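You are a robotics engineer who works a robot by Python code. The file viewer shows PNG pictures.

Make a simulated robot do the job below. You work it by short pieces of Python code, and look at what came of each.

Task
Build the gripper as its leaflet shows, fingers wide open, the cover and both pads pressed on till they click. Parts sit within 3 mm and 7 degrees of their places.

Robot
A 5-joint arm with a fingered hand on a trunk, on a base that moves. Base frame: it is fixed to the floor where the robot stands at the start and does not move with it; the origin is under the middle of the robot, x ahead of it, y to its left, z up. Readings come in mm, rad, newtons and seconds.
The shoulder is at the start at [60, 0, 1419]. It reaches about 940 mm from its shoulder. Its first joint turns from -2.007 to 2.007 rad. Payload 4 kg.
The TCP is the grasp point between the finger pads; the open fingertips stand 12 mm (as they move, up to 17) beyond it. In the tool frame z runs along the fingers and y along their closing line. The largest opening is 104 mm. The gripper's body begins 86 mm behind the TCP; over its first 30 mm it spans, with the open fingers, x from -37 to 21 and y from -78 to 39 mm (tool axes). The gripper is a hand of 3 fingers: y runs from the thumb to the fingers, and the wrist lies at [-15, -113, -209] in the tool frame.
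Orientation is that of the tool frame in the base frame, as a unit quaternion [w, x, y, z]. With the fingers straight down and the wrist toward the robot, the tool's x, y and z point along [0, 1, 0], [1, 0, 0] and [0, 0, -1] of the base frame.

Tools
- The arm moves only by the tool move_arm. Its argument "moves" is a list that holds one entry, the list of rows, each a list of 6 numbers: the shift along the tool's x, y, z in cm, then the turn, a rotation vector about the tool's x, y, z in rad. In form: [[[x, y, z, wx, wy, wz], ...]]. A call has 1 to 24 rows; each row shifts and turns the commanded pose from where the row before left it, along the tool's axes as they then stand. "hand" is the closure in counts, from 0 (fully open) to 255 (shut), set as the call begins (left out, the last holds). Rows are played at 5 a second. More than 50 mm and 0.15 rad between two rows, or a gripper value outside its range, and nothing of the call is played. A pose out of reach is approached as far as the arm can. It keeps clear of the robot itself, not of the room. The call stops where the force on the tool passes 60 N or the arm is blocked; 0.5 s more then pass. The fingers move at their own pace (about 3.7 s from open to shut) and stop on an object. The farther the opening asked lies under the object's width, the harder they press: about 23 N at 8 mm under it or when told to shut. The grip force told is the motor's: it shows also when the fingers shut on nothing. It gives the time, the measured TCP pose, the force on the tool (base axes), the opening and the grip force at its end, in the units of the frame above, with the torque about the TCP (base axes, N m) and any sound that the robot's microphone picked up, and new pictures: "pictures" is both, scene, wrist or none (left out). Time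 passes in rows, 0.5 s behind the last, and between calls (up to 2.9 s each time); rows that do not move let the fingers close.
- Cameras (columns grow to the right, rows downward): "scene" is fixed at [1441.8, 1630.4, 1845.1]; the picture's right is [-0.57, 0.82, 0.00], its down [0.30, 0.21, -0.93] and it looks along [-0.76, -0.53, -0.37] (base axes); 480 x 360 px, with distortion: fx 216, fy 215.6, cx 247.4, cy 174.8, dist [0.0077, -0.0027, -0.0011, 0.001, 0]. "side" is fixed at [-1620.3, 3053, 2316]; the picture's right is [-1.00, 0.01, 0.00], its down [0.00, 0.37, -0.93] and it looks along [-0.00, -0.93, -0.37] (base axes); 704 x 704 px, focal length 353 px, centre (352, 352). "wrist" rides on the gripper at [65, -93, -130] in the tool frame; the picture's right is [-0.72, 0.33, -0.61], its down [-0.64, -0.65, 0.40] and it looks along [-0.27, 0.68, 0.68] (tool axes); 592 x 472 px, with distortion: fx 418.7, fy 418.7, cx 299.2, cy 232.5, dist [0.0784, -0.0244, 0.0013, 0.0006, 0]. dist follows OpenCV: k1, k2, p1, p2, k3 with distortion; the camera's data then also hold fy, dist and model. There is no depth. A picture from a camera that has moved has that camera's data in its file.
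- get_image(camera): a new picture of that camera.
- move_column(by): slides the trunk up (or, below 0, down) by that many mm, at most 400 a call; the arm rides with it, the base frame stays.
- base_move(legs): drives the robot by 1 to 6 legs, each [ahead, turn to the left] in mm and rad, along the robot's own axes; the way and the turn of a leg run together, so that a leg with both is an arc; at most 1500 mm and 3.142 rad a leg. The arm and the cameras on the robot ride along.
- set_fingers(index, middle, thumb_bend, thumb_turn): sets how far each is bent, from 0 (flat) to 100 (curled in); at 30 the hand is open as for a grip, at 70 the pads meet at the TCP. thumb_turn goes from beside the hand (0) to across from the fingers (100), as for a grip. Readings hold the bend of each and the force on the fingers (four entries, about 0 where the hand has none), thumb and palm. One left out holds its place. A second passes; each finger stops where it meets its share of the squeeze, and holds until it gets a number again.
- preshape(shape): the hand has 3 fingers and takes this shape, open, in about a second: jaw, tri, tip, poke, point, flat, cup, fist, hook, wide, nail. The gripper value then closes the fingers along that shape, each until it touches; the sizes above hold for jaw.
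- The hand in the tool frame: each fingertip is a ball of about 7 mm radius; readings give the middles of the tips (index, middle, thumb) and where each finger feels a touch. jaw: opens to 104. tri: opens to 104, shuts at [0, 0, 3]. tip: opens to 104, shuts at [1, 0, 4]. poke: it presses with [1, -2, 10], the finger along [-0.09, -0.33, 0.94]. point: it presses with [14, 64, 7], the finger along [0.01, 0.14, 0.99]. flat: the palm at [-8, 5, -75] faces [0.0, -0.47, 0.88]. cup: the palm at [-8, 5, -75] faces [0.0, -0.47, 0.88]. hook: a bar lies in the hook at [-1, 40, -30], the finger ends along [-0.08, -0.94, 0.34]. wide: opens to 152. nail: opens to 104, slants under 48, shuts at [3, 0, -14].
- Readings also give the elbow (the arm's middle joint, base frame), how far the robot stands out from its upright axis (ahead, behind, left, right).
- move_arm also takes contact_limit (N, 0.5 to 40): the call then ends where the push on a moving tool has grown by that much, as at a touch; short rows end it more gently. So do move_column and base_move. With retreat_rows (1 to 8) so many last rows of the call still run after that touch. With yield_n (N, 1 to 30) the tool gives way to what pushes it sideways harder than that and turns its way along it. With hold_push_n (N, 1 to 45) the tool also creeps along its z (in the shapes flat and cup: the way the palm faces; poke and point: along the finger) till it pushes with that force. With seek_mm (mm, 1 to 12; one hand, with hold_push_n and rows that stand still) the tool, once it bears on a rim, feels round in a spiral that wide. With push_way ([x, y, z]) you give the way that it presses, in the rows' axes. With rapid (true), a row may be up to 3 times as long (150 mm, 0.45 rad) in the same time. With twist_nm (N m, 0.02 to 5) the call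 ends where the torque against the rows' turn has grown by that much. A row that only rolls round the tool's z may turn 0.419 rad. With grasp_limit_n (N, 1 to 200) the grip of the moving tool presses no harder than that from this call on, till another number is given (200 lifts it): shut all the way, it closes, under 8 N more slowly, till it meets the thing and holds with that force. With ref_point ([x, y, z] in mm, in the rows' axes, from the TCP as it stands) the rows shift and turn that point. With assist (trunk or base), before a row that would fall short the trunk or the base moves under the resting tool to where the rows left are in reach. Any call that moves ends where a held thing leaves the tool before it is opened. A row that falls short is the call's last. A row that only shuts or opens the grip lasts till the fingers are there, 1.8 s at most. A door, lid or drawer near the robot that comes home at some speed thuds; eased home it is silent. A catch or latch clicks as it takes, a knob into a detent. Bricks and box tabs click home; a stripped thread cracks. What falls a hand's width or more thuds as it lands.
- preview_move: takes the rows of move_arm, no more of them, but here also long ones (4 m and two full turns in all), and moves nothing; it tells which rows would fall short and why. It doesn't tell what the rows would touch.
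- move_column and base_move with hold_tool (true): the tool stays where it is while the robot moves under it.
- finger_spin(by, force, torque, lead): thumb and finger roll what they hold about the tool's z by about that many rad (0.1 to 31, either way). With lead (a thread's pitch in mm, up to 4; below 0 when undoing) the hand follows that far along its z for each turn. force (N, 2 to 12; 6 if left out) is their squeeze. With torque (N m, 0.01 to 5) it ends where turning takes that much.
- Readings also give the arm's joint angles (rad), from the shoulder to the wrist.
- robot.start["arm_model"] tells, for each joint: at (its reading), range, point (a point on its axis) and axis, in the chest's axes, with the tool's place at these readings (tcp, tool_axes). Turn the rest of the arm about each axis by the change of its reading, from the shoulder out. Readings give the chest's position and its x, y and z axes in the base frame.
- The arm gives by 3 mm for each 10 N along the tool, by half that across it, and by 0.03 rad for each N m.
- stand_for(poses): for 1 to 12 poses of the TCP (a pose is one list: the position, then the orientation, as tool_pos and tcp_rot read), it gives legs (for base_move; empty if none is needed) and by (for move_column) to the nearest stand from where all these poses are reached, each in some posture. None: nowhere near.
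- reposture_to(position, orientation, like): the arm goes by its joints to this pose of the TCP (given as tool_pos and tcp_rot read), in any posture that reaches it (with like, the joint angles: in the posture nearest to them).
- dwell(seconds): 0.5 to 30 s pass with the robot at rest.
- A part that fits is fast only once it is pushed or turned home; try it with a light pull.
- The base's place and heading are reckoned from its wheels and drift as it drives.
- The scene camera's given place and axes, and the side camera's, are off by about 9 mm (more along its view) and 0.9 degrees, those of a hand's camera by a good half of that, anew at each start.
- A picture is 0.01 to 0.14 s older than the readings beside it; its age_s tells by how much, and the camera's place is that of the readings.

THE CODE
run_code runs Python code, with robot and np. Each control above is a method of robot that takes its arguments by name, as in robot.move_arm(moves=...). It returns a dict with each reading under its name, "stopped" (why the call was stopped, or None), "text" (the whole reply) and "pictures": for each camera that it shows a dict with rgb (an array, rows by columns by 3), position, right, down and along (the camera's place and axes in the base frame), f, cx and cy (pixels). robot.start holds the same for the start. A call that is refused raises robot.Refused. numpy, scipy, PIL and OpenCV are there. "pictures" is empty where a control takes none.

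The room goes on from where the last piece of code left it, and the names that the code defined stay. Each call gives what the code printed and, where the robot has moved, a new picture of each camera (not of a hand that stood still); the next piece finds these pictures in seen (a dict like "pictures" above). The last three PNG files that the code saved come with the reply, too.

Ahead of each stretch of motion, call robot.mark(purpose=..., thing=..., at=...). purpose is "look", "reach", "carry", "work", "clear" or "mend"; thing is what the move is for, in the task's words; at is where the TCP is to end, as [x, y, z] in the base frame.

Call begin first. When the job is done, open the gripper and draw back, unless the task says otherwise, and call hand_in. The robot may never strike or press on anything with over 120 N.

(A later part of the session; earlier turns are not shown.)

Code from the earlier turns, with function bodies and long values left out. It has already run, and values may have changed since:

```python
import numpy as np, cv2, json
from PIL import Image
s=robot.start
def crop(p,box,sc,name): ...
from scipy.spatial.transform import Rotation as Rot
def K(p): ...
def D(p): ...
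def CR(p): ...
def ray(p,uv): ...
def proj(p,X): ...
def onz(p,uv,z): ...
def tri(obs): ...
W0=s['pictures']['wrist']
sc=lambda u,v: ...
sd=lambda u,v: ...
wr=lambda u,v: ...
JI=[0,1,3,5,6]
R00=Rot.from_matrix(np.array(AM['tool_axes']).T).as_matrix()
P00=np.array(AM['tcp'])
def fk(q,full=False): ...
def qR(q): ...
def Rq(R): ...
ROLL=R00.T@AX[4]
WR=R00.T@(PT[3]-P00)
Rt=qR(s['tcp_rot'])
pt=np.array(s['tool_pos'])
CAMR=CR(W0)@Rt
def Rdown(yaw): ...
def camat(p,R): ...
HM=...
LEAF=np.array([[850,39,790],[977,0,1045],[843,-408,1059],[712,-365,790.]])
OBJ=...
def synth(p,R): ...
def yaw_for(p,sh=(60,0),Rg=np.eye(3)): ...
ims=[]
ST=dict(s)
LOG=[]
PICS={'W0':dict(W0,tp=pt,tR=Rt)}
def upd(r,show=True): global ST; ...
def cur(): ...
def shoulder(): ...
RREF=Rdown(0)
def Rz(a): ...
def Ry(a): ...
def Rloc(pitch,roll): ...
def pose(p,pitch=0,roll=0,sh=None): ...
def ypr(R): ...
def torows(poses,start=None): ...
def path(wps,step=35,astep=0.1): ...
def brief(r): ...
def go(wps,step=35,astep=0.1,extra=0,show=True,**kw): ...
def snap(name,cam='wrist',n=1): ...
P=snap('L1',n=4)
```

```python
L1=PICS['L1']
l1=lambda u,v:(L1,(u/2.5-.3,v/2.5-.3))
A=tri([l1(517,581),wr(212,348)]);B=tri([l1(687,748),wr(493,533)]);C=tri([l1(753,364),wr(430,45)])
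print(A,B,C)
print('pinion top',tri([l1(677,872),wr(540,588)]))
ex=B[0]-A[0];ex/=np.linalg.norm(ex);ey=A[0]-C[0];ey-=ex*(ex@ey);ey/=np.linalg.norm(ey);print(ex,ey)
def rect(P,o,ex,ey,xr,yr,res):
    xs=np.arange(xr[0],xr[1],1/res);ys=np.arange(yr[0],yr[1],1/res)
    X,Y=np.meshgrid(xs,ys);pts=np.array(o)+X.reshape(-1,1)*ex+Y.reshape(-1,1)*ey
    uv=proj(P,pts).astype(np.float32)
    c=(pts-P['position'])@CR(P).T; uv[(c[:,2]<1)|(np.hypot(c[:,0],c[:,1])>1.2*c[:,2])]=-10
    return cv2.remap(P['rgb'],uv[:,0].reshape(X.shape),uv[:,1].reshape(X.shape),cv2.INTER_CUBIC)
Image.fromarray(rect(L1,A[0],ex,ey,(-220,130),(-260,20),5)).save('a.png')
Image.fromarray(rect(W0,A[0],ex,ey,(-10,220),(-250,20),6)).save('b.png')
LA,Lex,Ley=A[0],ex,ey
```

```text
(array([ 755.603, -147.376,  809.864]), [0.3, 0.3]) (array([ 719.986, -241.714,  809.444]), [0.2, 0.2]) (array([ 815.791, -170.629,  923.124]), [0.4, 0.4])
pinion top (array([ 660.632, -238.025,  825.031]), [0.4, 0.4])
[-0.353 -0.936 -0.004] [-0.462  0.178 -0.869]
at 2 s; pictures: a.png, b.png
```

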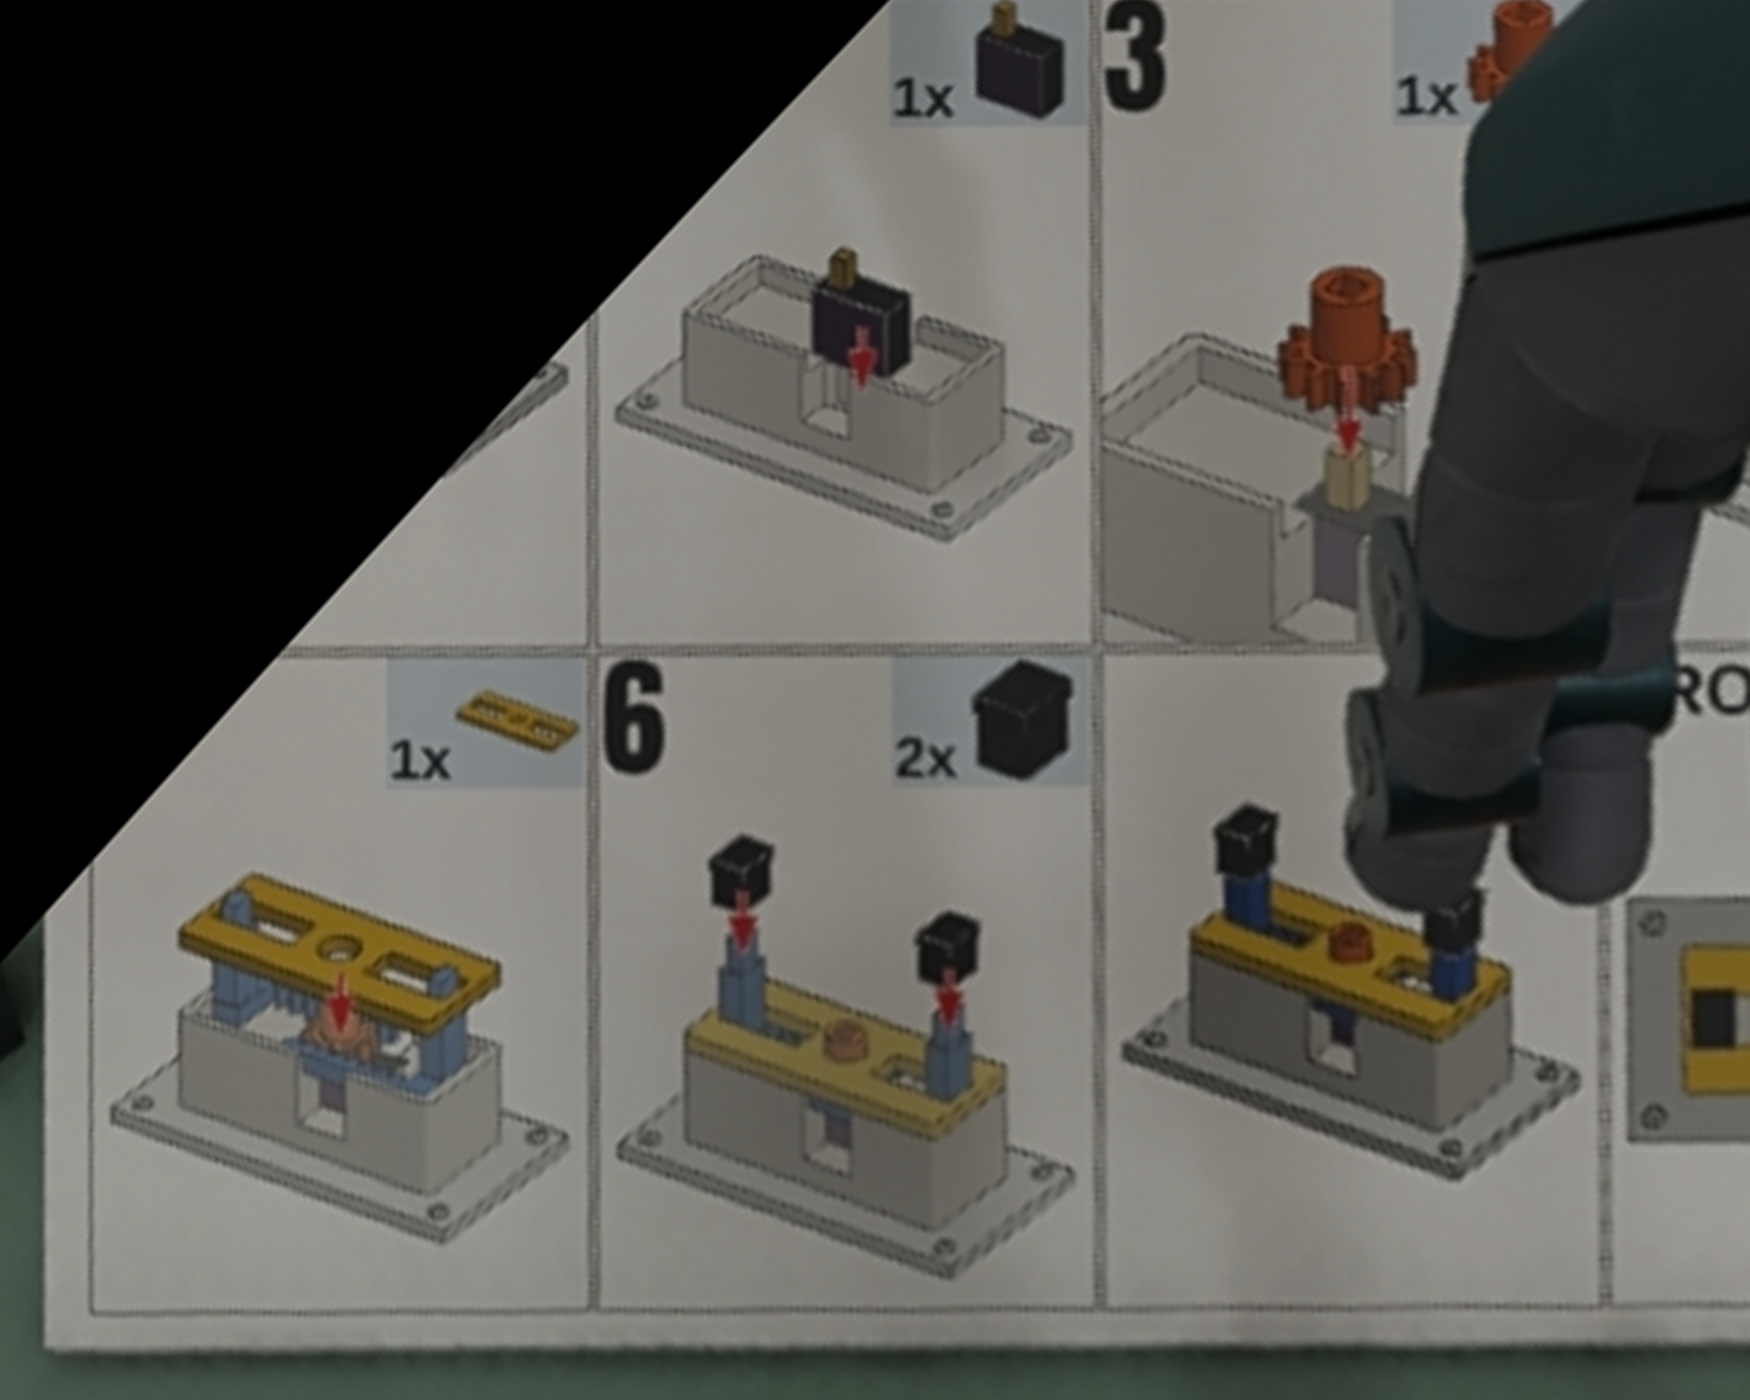

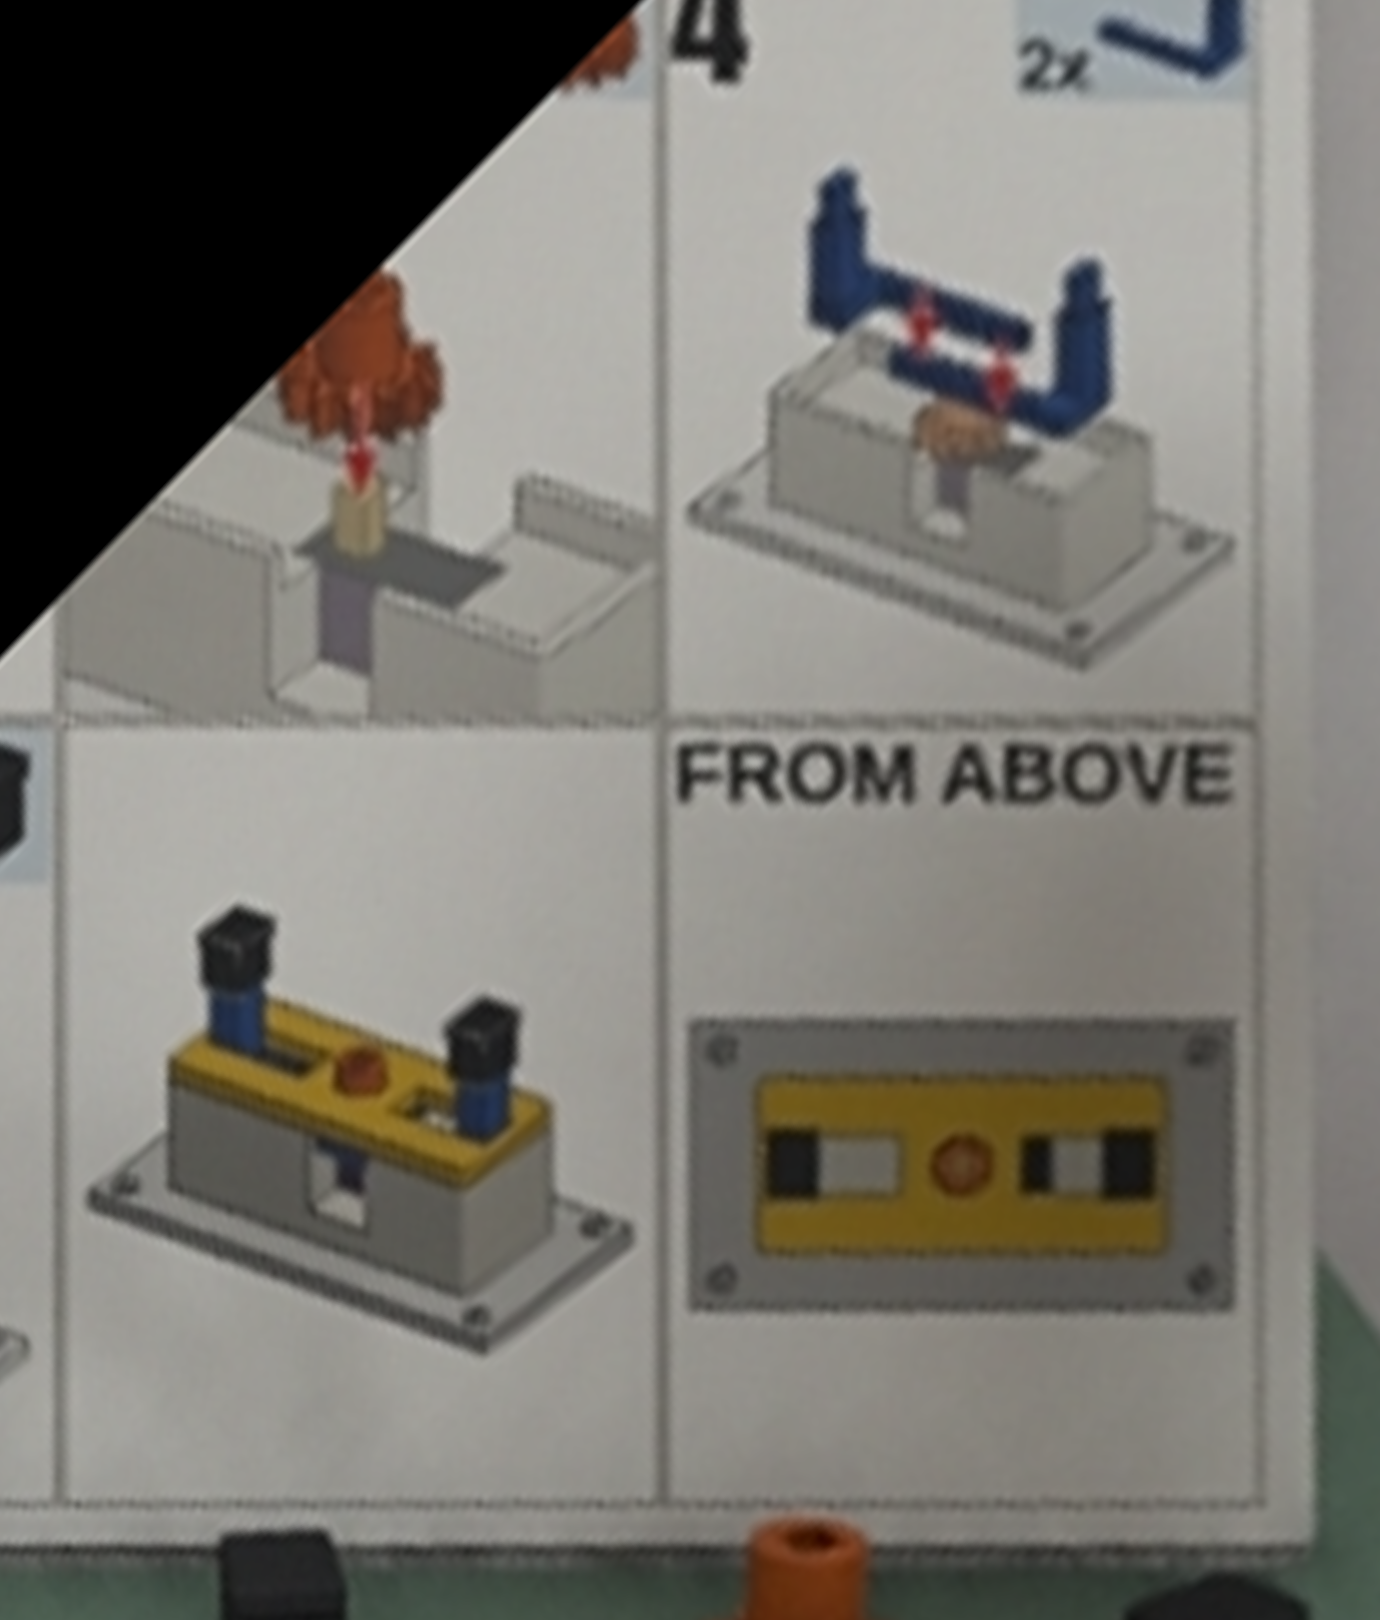

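```python
robot.mark(purpose='look',thing='housing',at=[590,-15,980])
go([(590,-15,980,0,0)],show=False)
P=snap('L2',n=4); crop(P,(0,0,592,472),2.5,'a.png')
```

```text
t 3.6 pos [589.8 -14.3 982. ] ypr [-3.288 -0.079  0.142] F [0.2, 0.8, 0.0] T [0.02, -0.01, 0.03] w 104.0 g 0.1 stop None
at 4 s; pictures: scene, wrist, side, a.png
```

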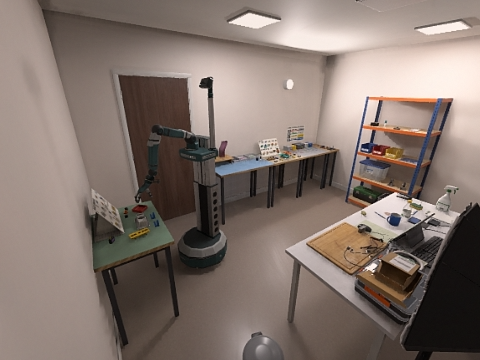

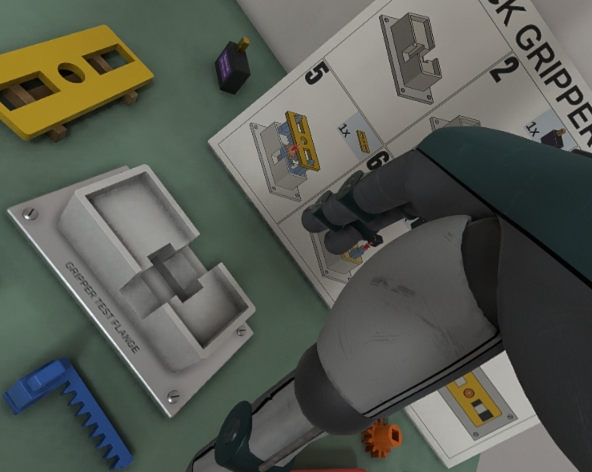

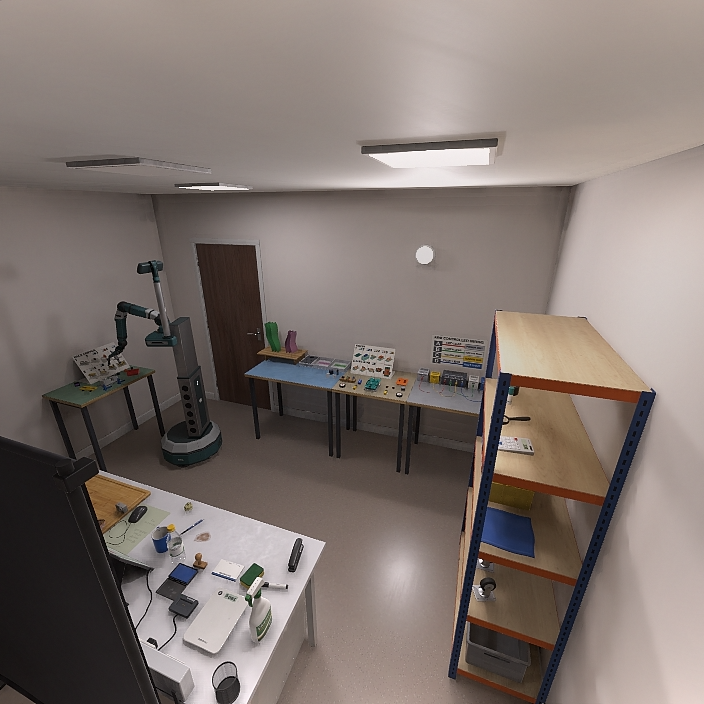

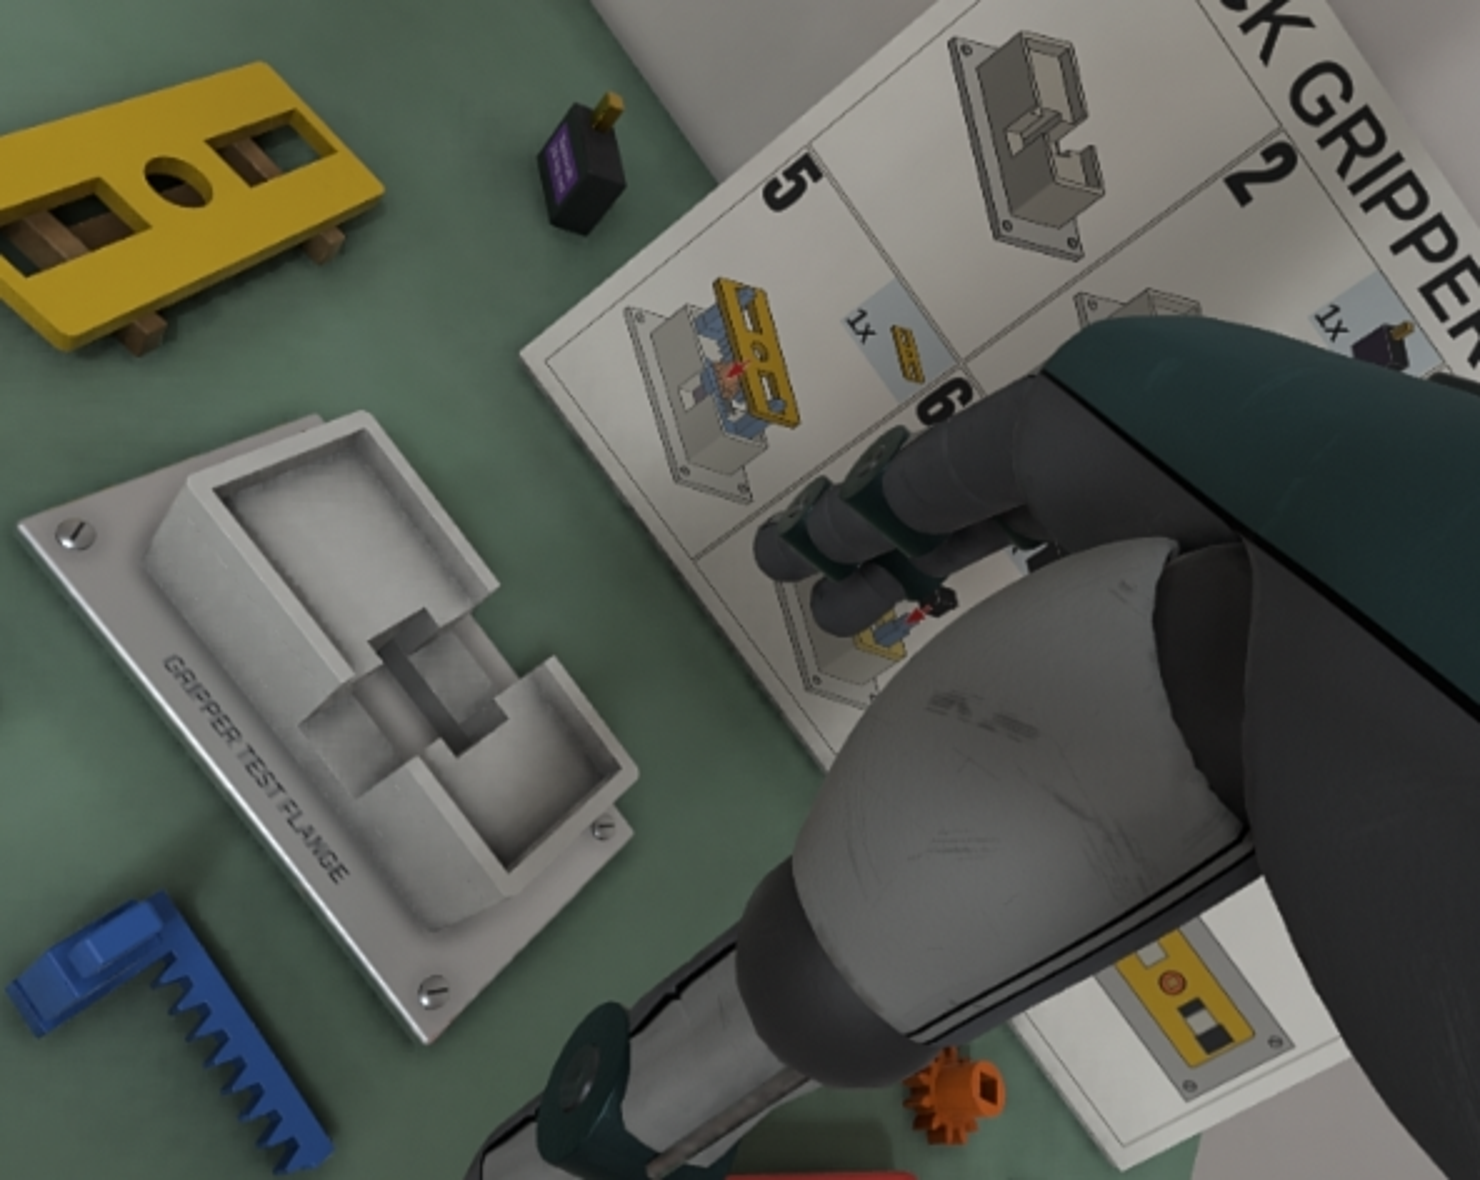

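```python
L2=PICS['L2']; l2=lambda u,v:(L2,(u/2.5-.3,v/2.5-.3))
print('flange far right',tri([l1(260,684),l2(633,832)]))
print('screw',tri([l1(217,684),l2(602,828)]))
print('rim inner far right',tri([l1(178,617),l2(618,768)]))
print('rim inner near right',tri([l1(17,737),l2(507,871)]))
print('slot far right top',tri([l1(77,507),l2(555,657)]))
print('leaf bl',tri([l1(73,184),l2(520,352)]))
print('pinion top',tri([l1(677,872),wr(540,588),l2(987,1089)]))
print('motor bottom',tri([l1(166,46),l2(585,236)]),tri([l1(113,36),l2(551,222)]))
def top(P,z,xr,yr,res,name=None,yaw=0,o=(0,0)):
    # picture right = -Y, picture down = -X
    ex=Rz(yaw)@np.array([0,-1.,0]);ey=Rz(yaw)@np.array([-1.,0,0])
    im=rect(P,[o[0],o[1],z],ex,ey,(-yr[1],-yr[0]),(-xr[1],-xr[0]),res)
    if name: Image.fromarray(im).save(name)
    return im
top(L2,790,(480,1000),(-350,250),2.5,'a.png');
top(L1,790,(480,1000),(-350,250),2.5,'b.png');
```

```text
flange far right (array([674.367, -77.495, 804.83 ]), [0.5, 0.5])
screw (array([668.226, -65.76 , 806.266]), [0.5, 0.5])
rim inner far right (array([663.36 , -44.975, 850.047]), [0.5, 0.5])
rim inner near right (array([616.784, -27.45 , 852.934]), [0.1, 0.1])
slot far right top (array([679.394, -10.16 , 854.481]), [0.6, 0.6])
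leaf bl (array([822.875,  50.358, 805.363]), [0.5, 0.5])
pinion top (array([ 659.756, -237.713,  825.531]), [0.6, 0.6, 0.7])
motor bottom (array([920.298,  59.347, 797.258]), [0.9, 0.9]) (array([906.148,  73.742, 799.838]), [0.1, 0.1])
at 4 s; pictures: a.png, b.png
```

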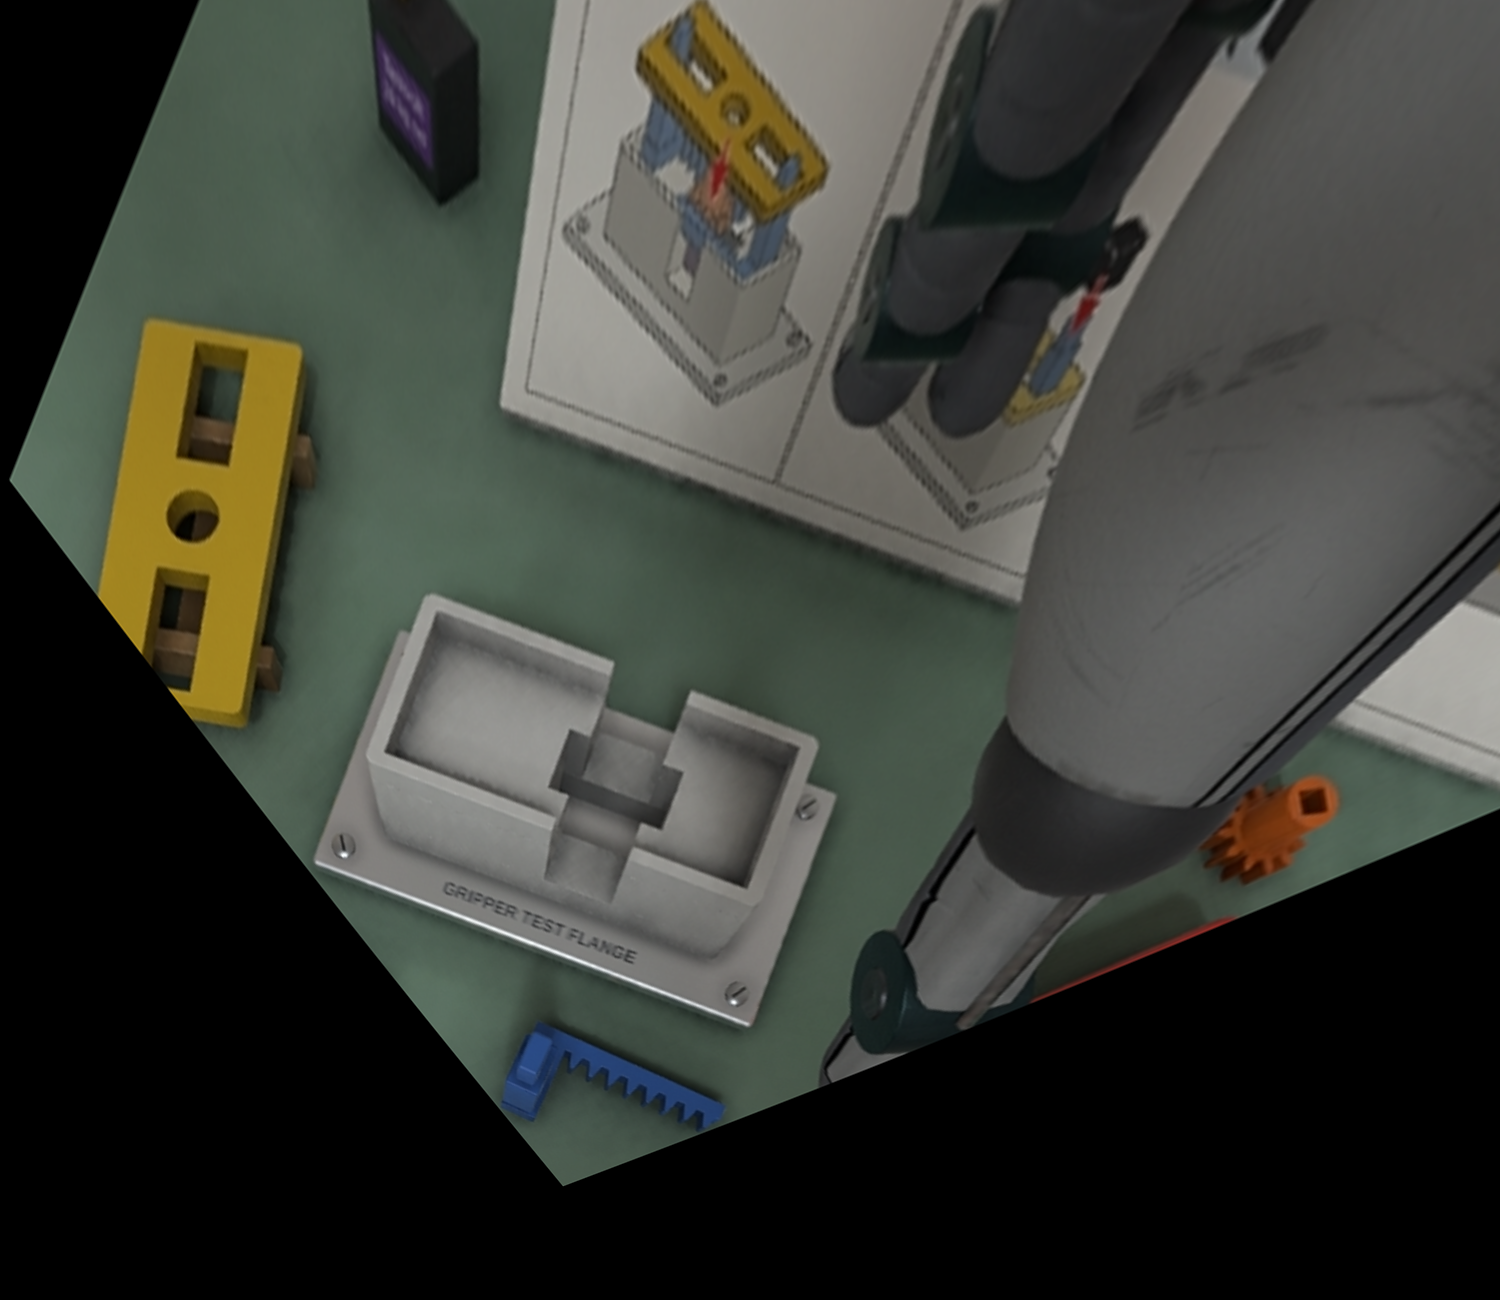

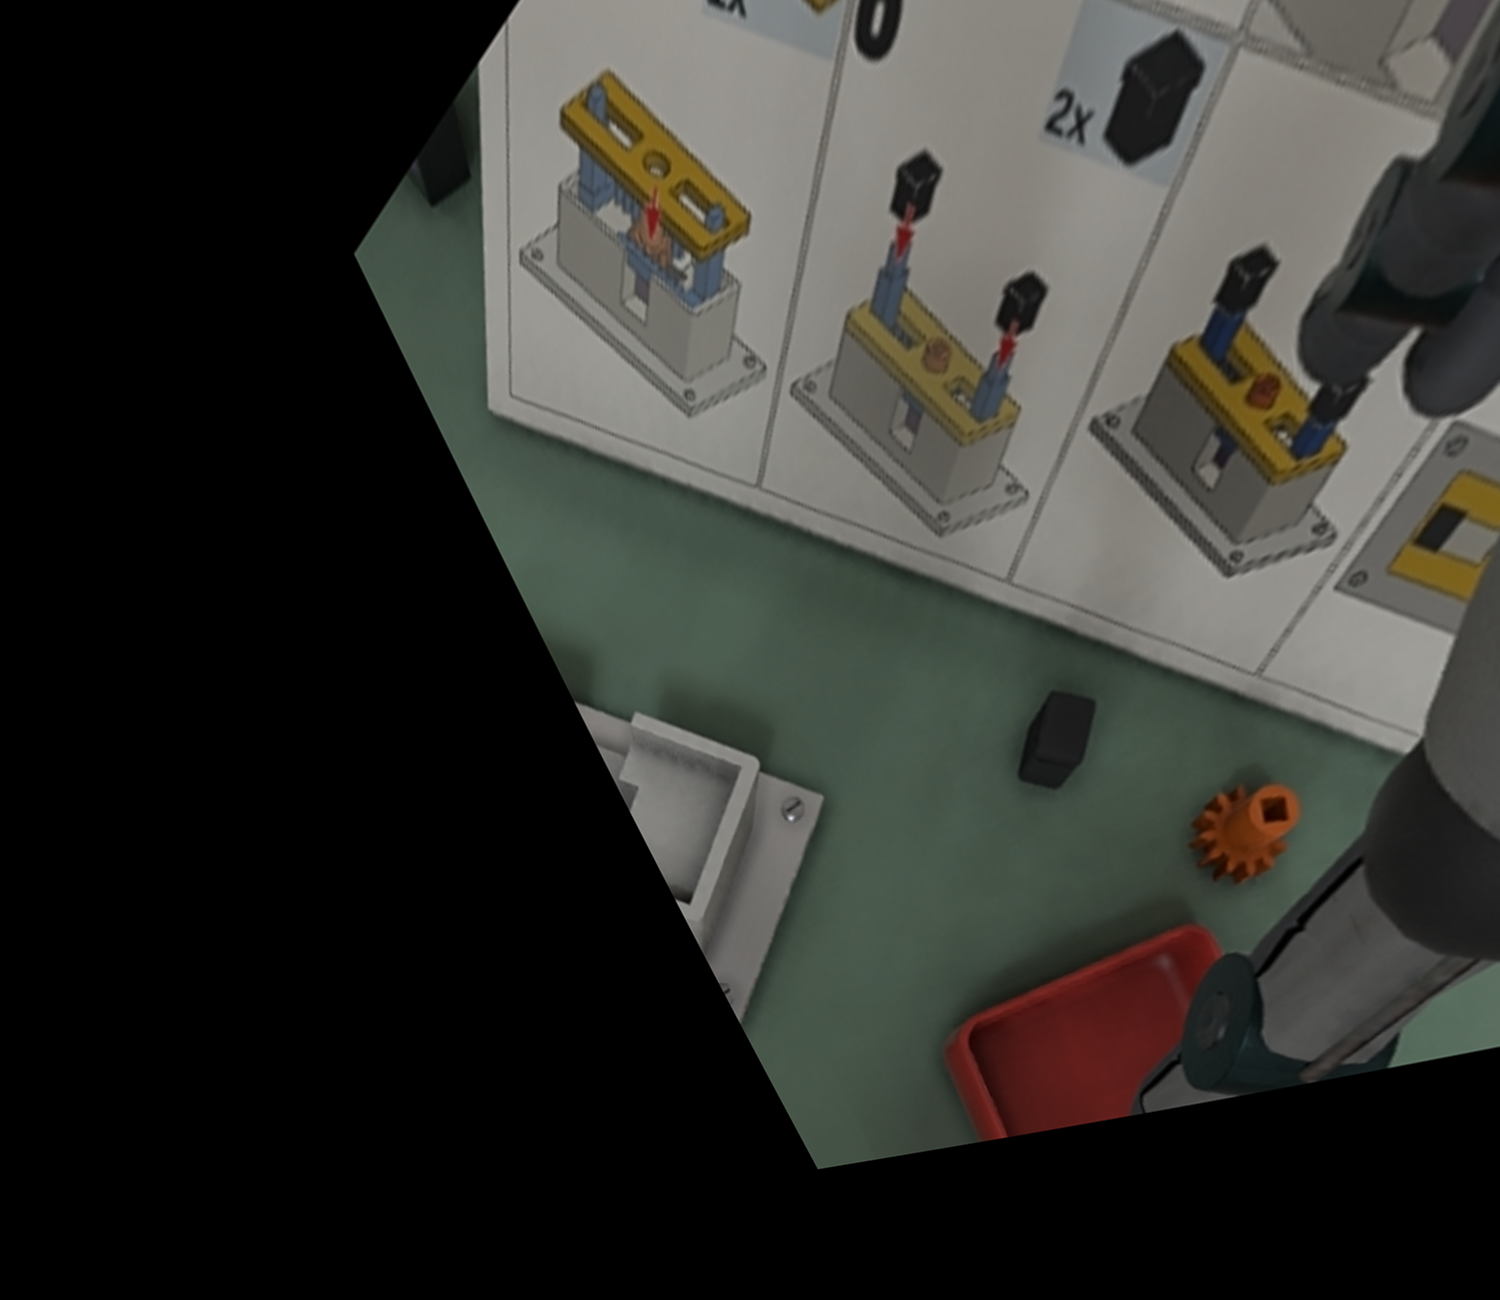

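```python
for k,P in PICS.items():
    print(k,P['tR'].T@(P['position']-P['tp']),Rot.from_matrix((CR(P)@P['tR'])@CAMR.T).as_rotvec()*1000)
for r in [s]+LOG:
    p,R=fk(np.array(r['joint angles'])[JI]);print(np.array(r['tool_pos'])-p-r['chest position'],Rot.from_matrix(qR(r['tcp_rot'])@R.T).as_rotvec()*1000)
g=robot.get_image(camera='wrist');print(g['text']);print([k for k in g])
a=g['pictures']['wrist']['rgb'].astype(float);b=robot.get_image(camera='wrist')['pictures']['wrist']['rgb'].astype(float);print((a-b).std())
S1=snap('S1','scene',8);D1=snap('D1','side',8)
crop(S1,(70,60,260,360),4.5,'a.png');crop(D1,(30,240,250,500),5,'b.png');crop(D1,(65,360,150,405),14,'c.png')
```

```text
W0 [  64.796  -95.073 -129.286] [-0.  0.  0.]
L1 [  66.397  -94.058 -130.751] [ 0.444  1.467 -0.603]
L2 [  65.668  -93.074 -128.732] [-3.383 -0.419  0.913]
[1.802 0.221 1.479] [ 0.559 -0.216  1.397]
[ 2.14  -0.838  1.5  ] [-1.563 -2.918  1.674]
[-0.071 -0.157  1.197] [-0.249  2.399 -0.927]
taken
['stopped', 'text', 'taken', 'pictures']
2.6534155963552695
at 4 s; pictures: a.png, b.png, c.png
```

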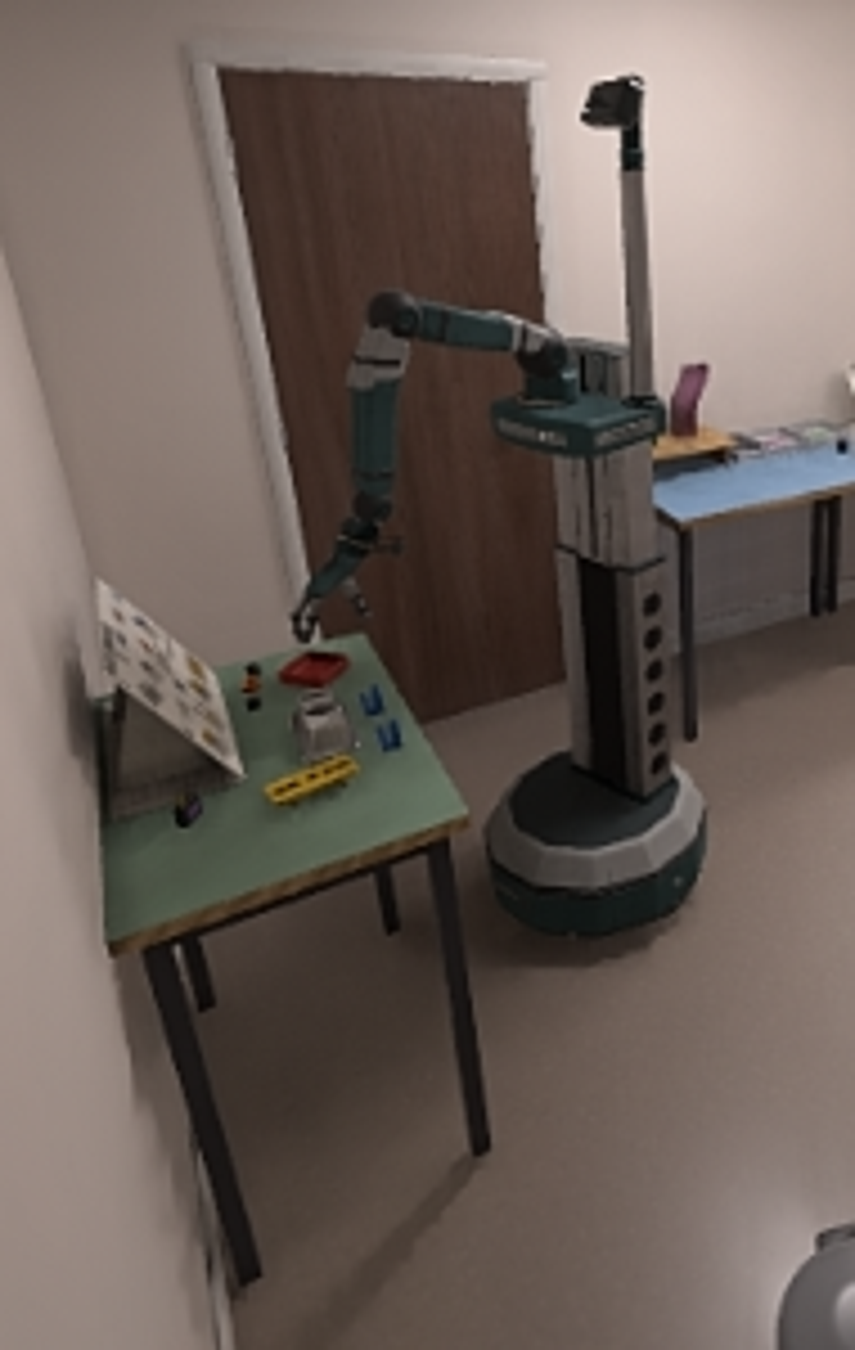

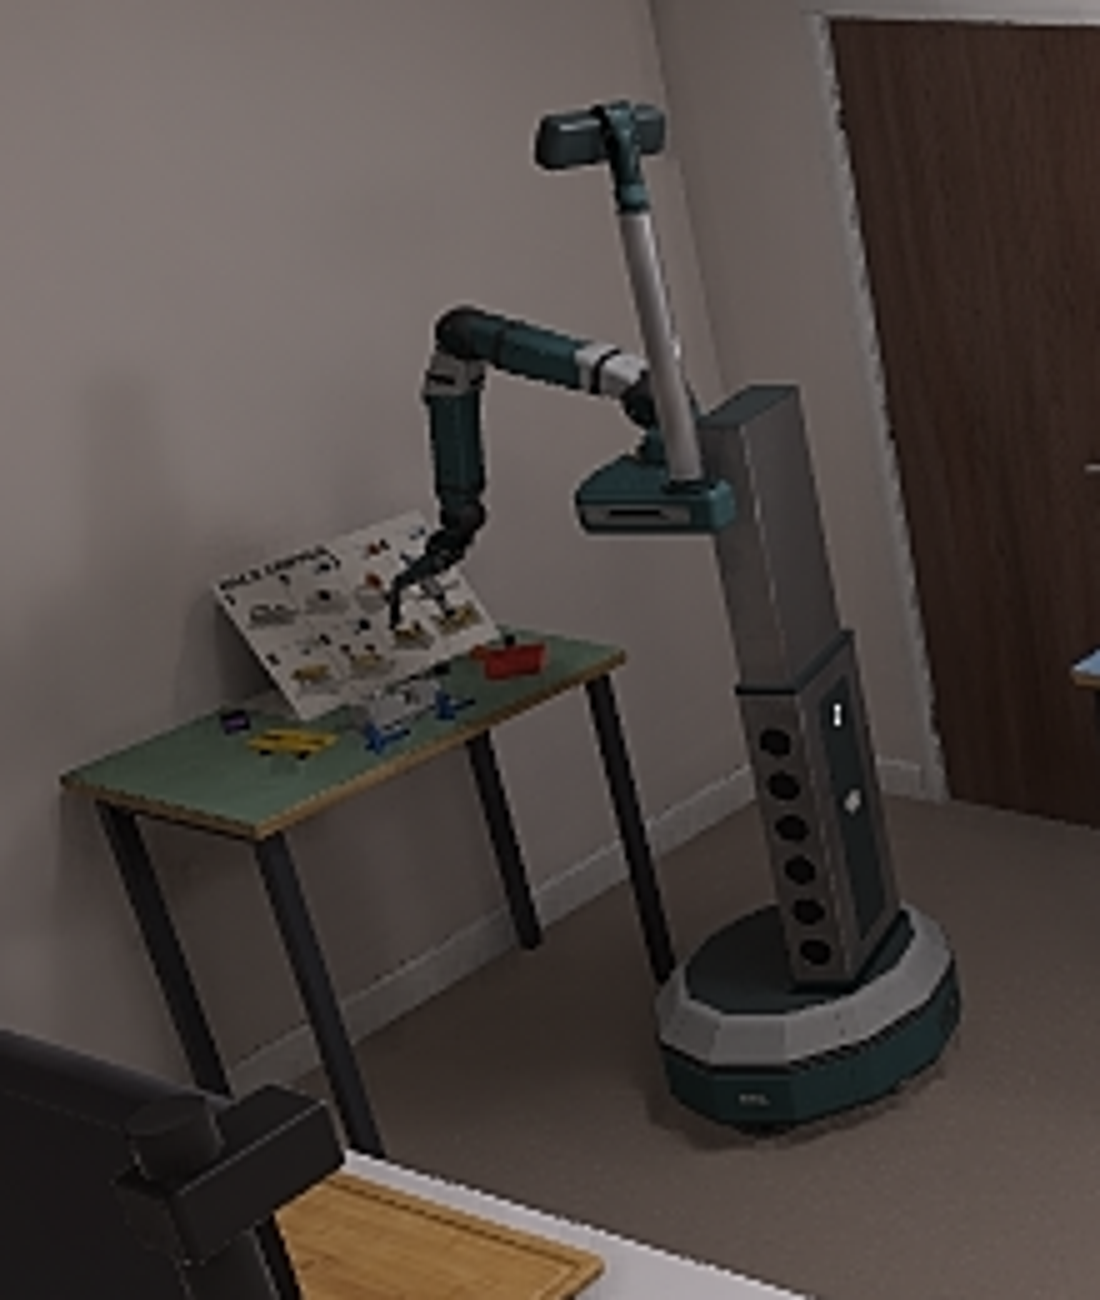

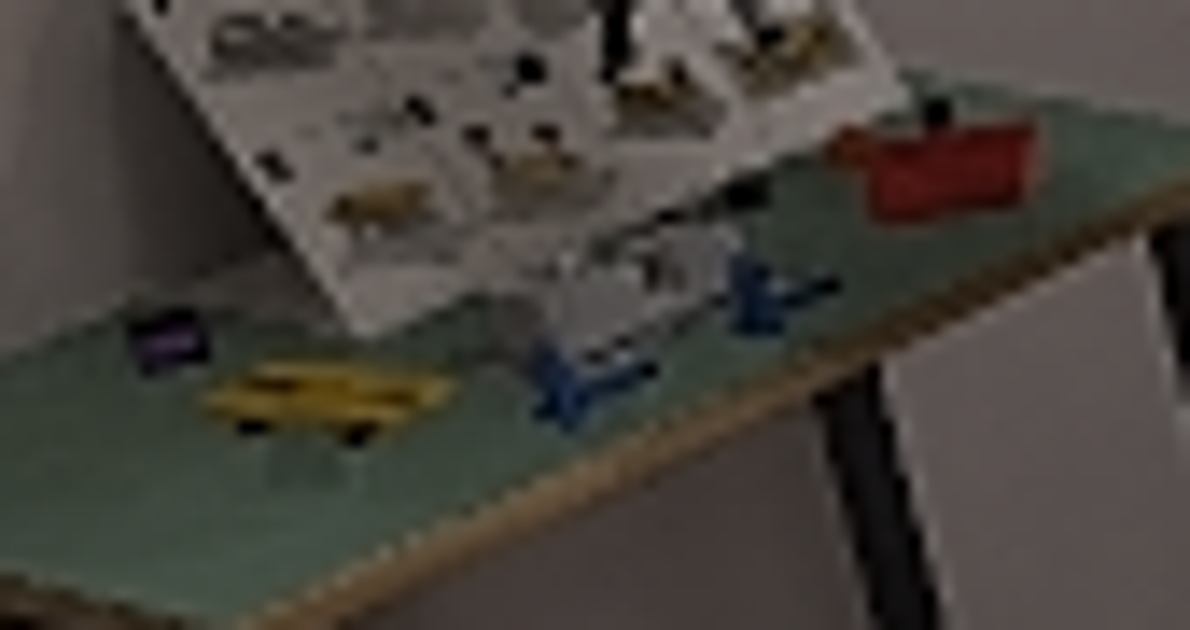

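```python
for r,k in zip([s]+LOG,['W0','L1','L2']):
    p,R=fk(np.array(r['joint angles'])[JI]);P=PICS[k]
    print(k,R.T@(P['position']-p-r['chest position']),Rot.from_matrix((CR(P)@R)@CAMR.T).as_rotvec()*1000, p+r['chest position'],r['chest position'])
P=PICS['W0'];print(R00.T@(P['position']-P00-s['chest position']),Rot.from_matrix((CR(P)@R00)@CAMR.T).as_rotvec()*1000)
TY=np.radians(-20.5);TO=np.array([663,25,0.])
toT=lambda p:Rz(-TY)@(np.array(p,float)-TO)
frT=lambda p:Rz(TY)@np.array(p,float)+TO
a=lambda u,v:(S1,(70+u/4.5-.5,60+v/4.5-.5));b=lambda u,v:(D1,(30+u/5-.5,240+v/5-.5))
print('front-left leg foot',toT(onz(*a(482,1150),0)))
print('back-left leg foot',toT(onz(*a(248,1280),0)))
print('back-right leg foot',toT(onz(*a(392,930),0)),toT(onz(*b(532,945),0)))
print('corner',toT(onz(*a(469,812),797)),toT(onz(*b(258,826),797)))
print('white table corner',toT(tri([(S1,(285,250)),(D1,(325,544))])[0]),tri([(S1,(285,250)),(D1,(325,544))]))
print('white table corner',toT(onz(S1,(285,250),750)),toT(onz(S1,(290,321),0)), toT(onz(S1,(400,345),750)),toT(onz(S1,(395,192),750)))
print('bin',toT(onz(S1,(262,345),300)),toT(onz(S1,(262,345),0)))
print('robot',toT([0,0,0]))
for n,uv,z in [('motor a',(585,236),797),('motor b',(551,222),797),('cover fl',(262,62),822),('cover fr',(386,190),822),('cover nr',(68,337),822),('cover hole',(179,182),822)]:
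    print(n,toT(onz(*l2(*uv),z)))
crop(L2,(200,25,270,105),14,'a.png');crop(L2,(0,345,145,472),9,'b.png');crop(L1,(175,260,300,385),9,'c.png')
```

```text
W0 [  65.803  -93.221 -129.979] [-0.823  1.274 -0.107] [ 309.098 -137.721  954.721] [-0.7, 0.3, 1417.4]
L1 [  66.072  -92.318 -131.911] [-2.637 -0.436  0.199] [ 586.36  -122.662 1027.9  ] [-0.5, 0.3, 1417.4]
L2 [  65.646  -92.764 -130.125] [-0.974  0.475  1.19 ] [589.871 -14.143 980.803] [-0.6, 0.4, 1417.4]
[  65.876  -93.101 -130.281] [-1.612  1.212  0.037]
front-left leg foot [-56.599 355.097   0.   ]
back-left leg foot [348.464 355.879   0.   ]
back-right leg foot [ -49.005 -328.912    0.   ] [ 309.558 -328.026    0.   ]
corner [-122.752  385.8    797.   ] [-155.599  384.978  797.   ]
white table corner [-2058.059  -297.596  -767.178] (array([-1368.946,   466.998,  -767.178]), [22.5, 22.5])
white table corner [-770.177  894.903  750.   ] [-837.441  953.138    0.   ] [-765.265 1650.667  750.   ] [-2458.03   903.15   750.  ]
bin [-413.223 1096.525  300.   ] [-525.93   964.504    0.   ]
robot [-612.258 -255.604    0.   ]
motor a [228.216 121.574 797.   ]
motor b [214.219 132.356 797.   ]
cover fl [106.834 203.202 822.   ]
cover fr [118.102 147.629 822.   ]
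cover nr [-13.557 122.755 822.   ]
cover hole [ 47.187 163.206 822.   ]
at 4 s; pictures: a.png, b.png, c.png
```

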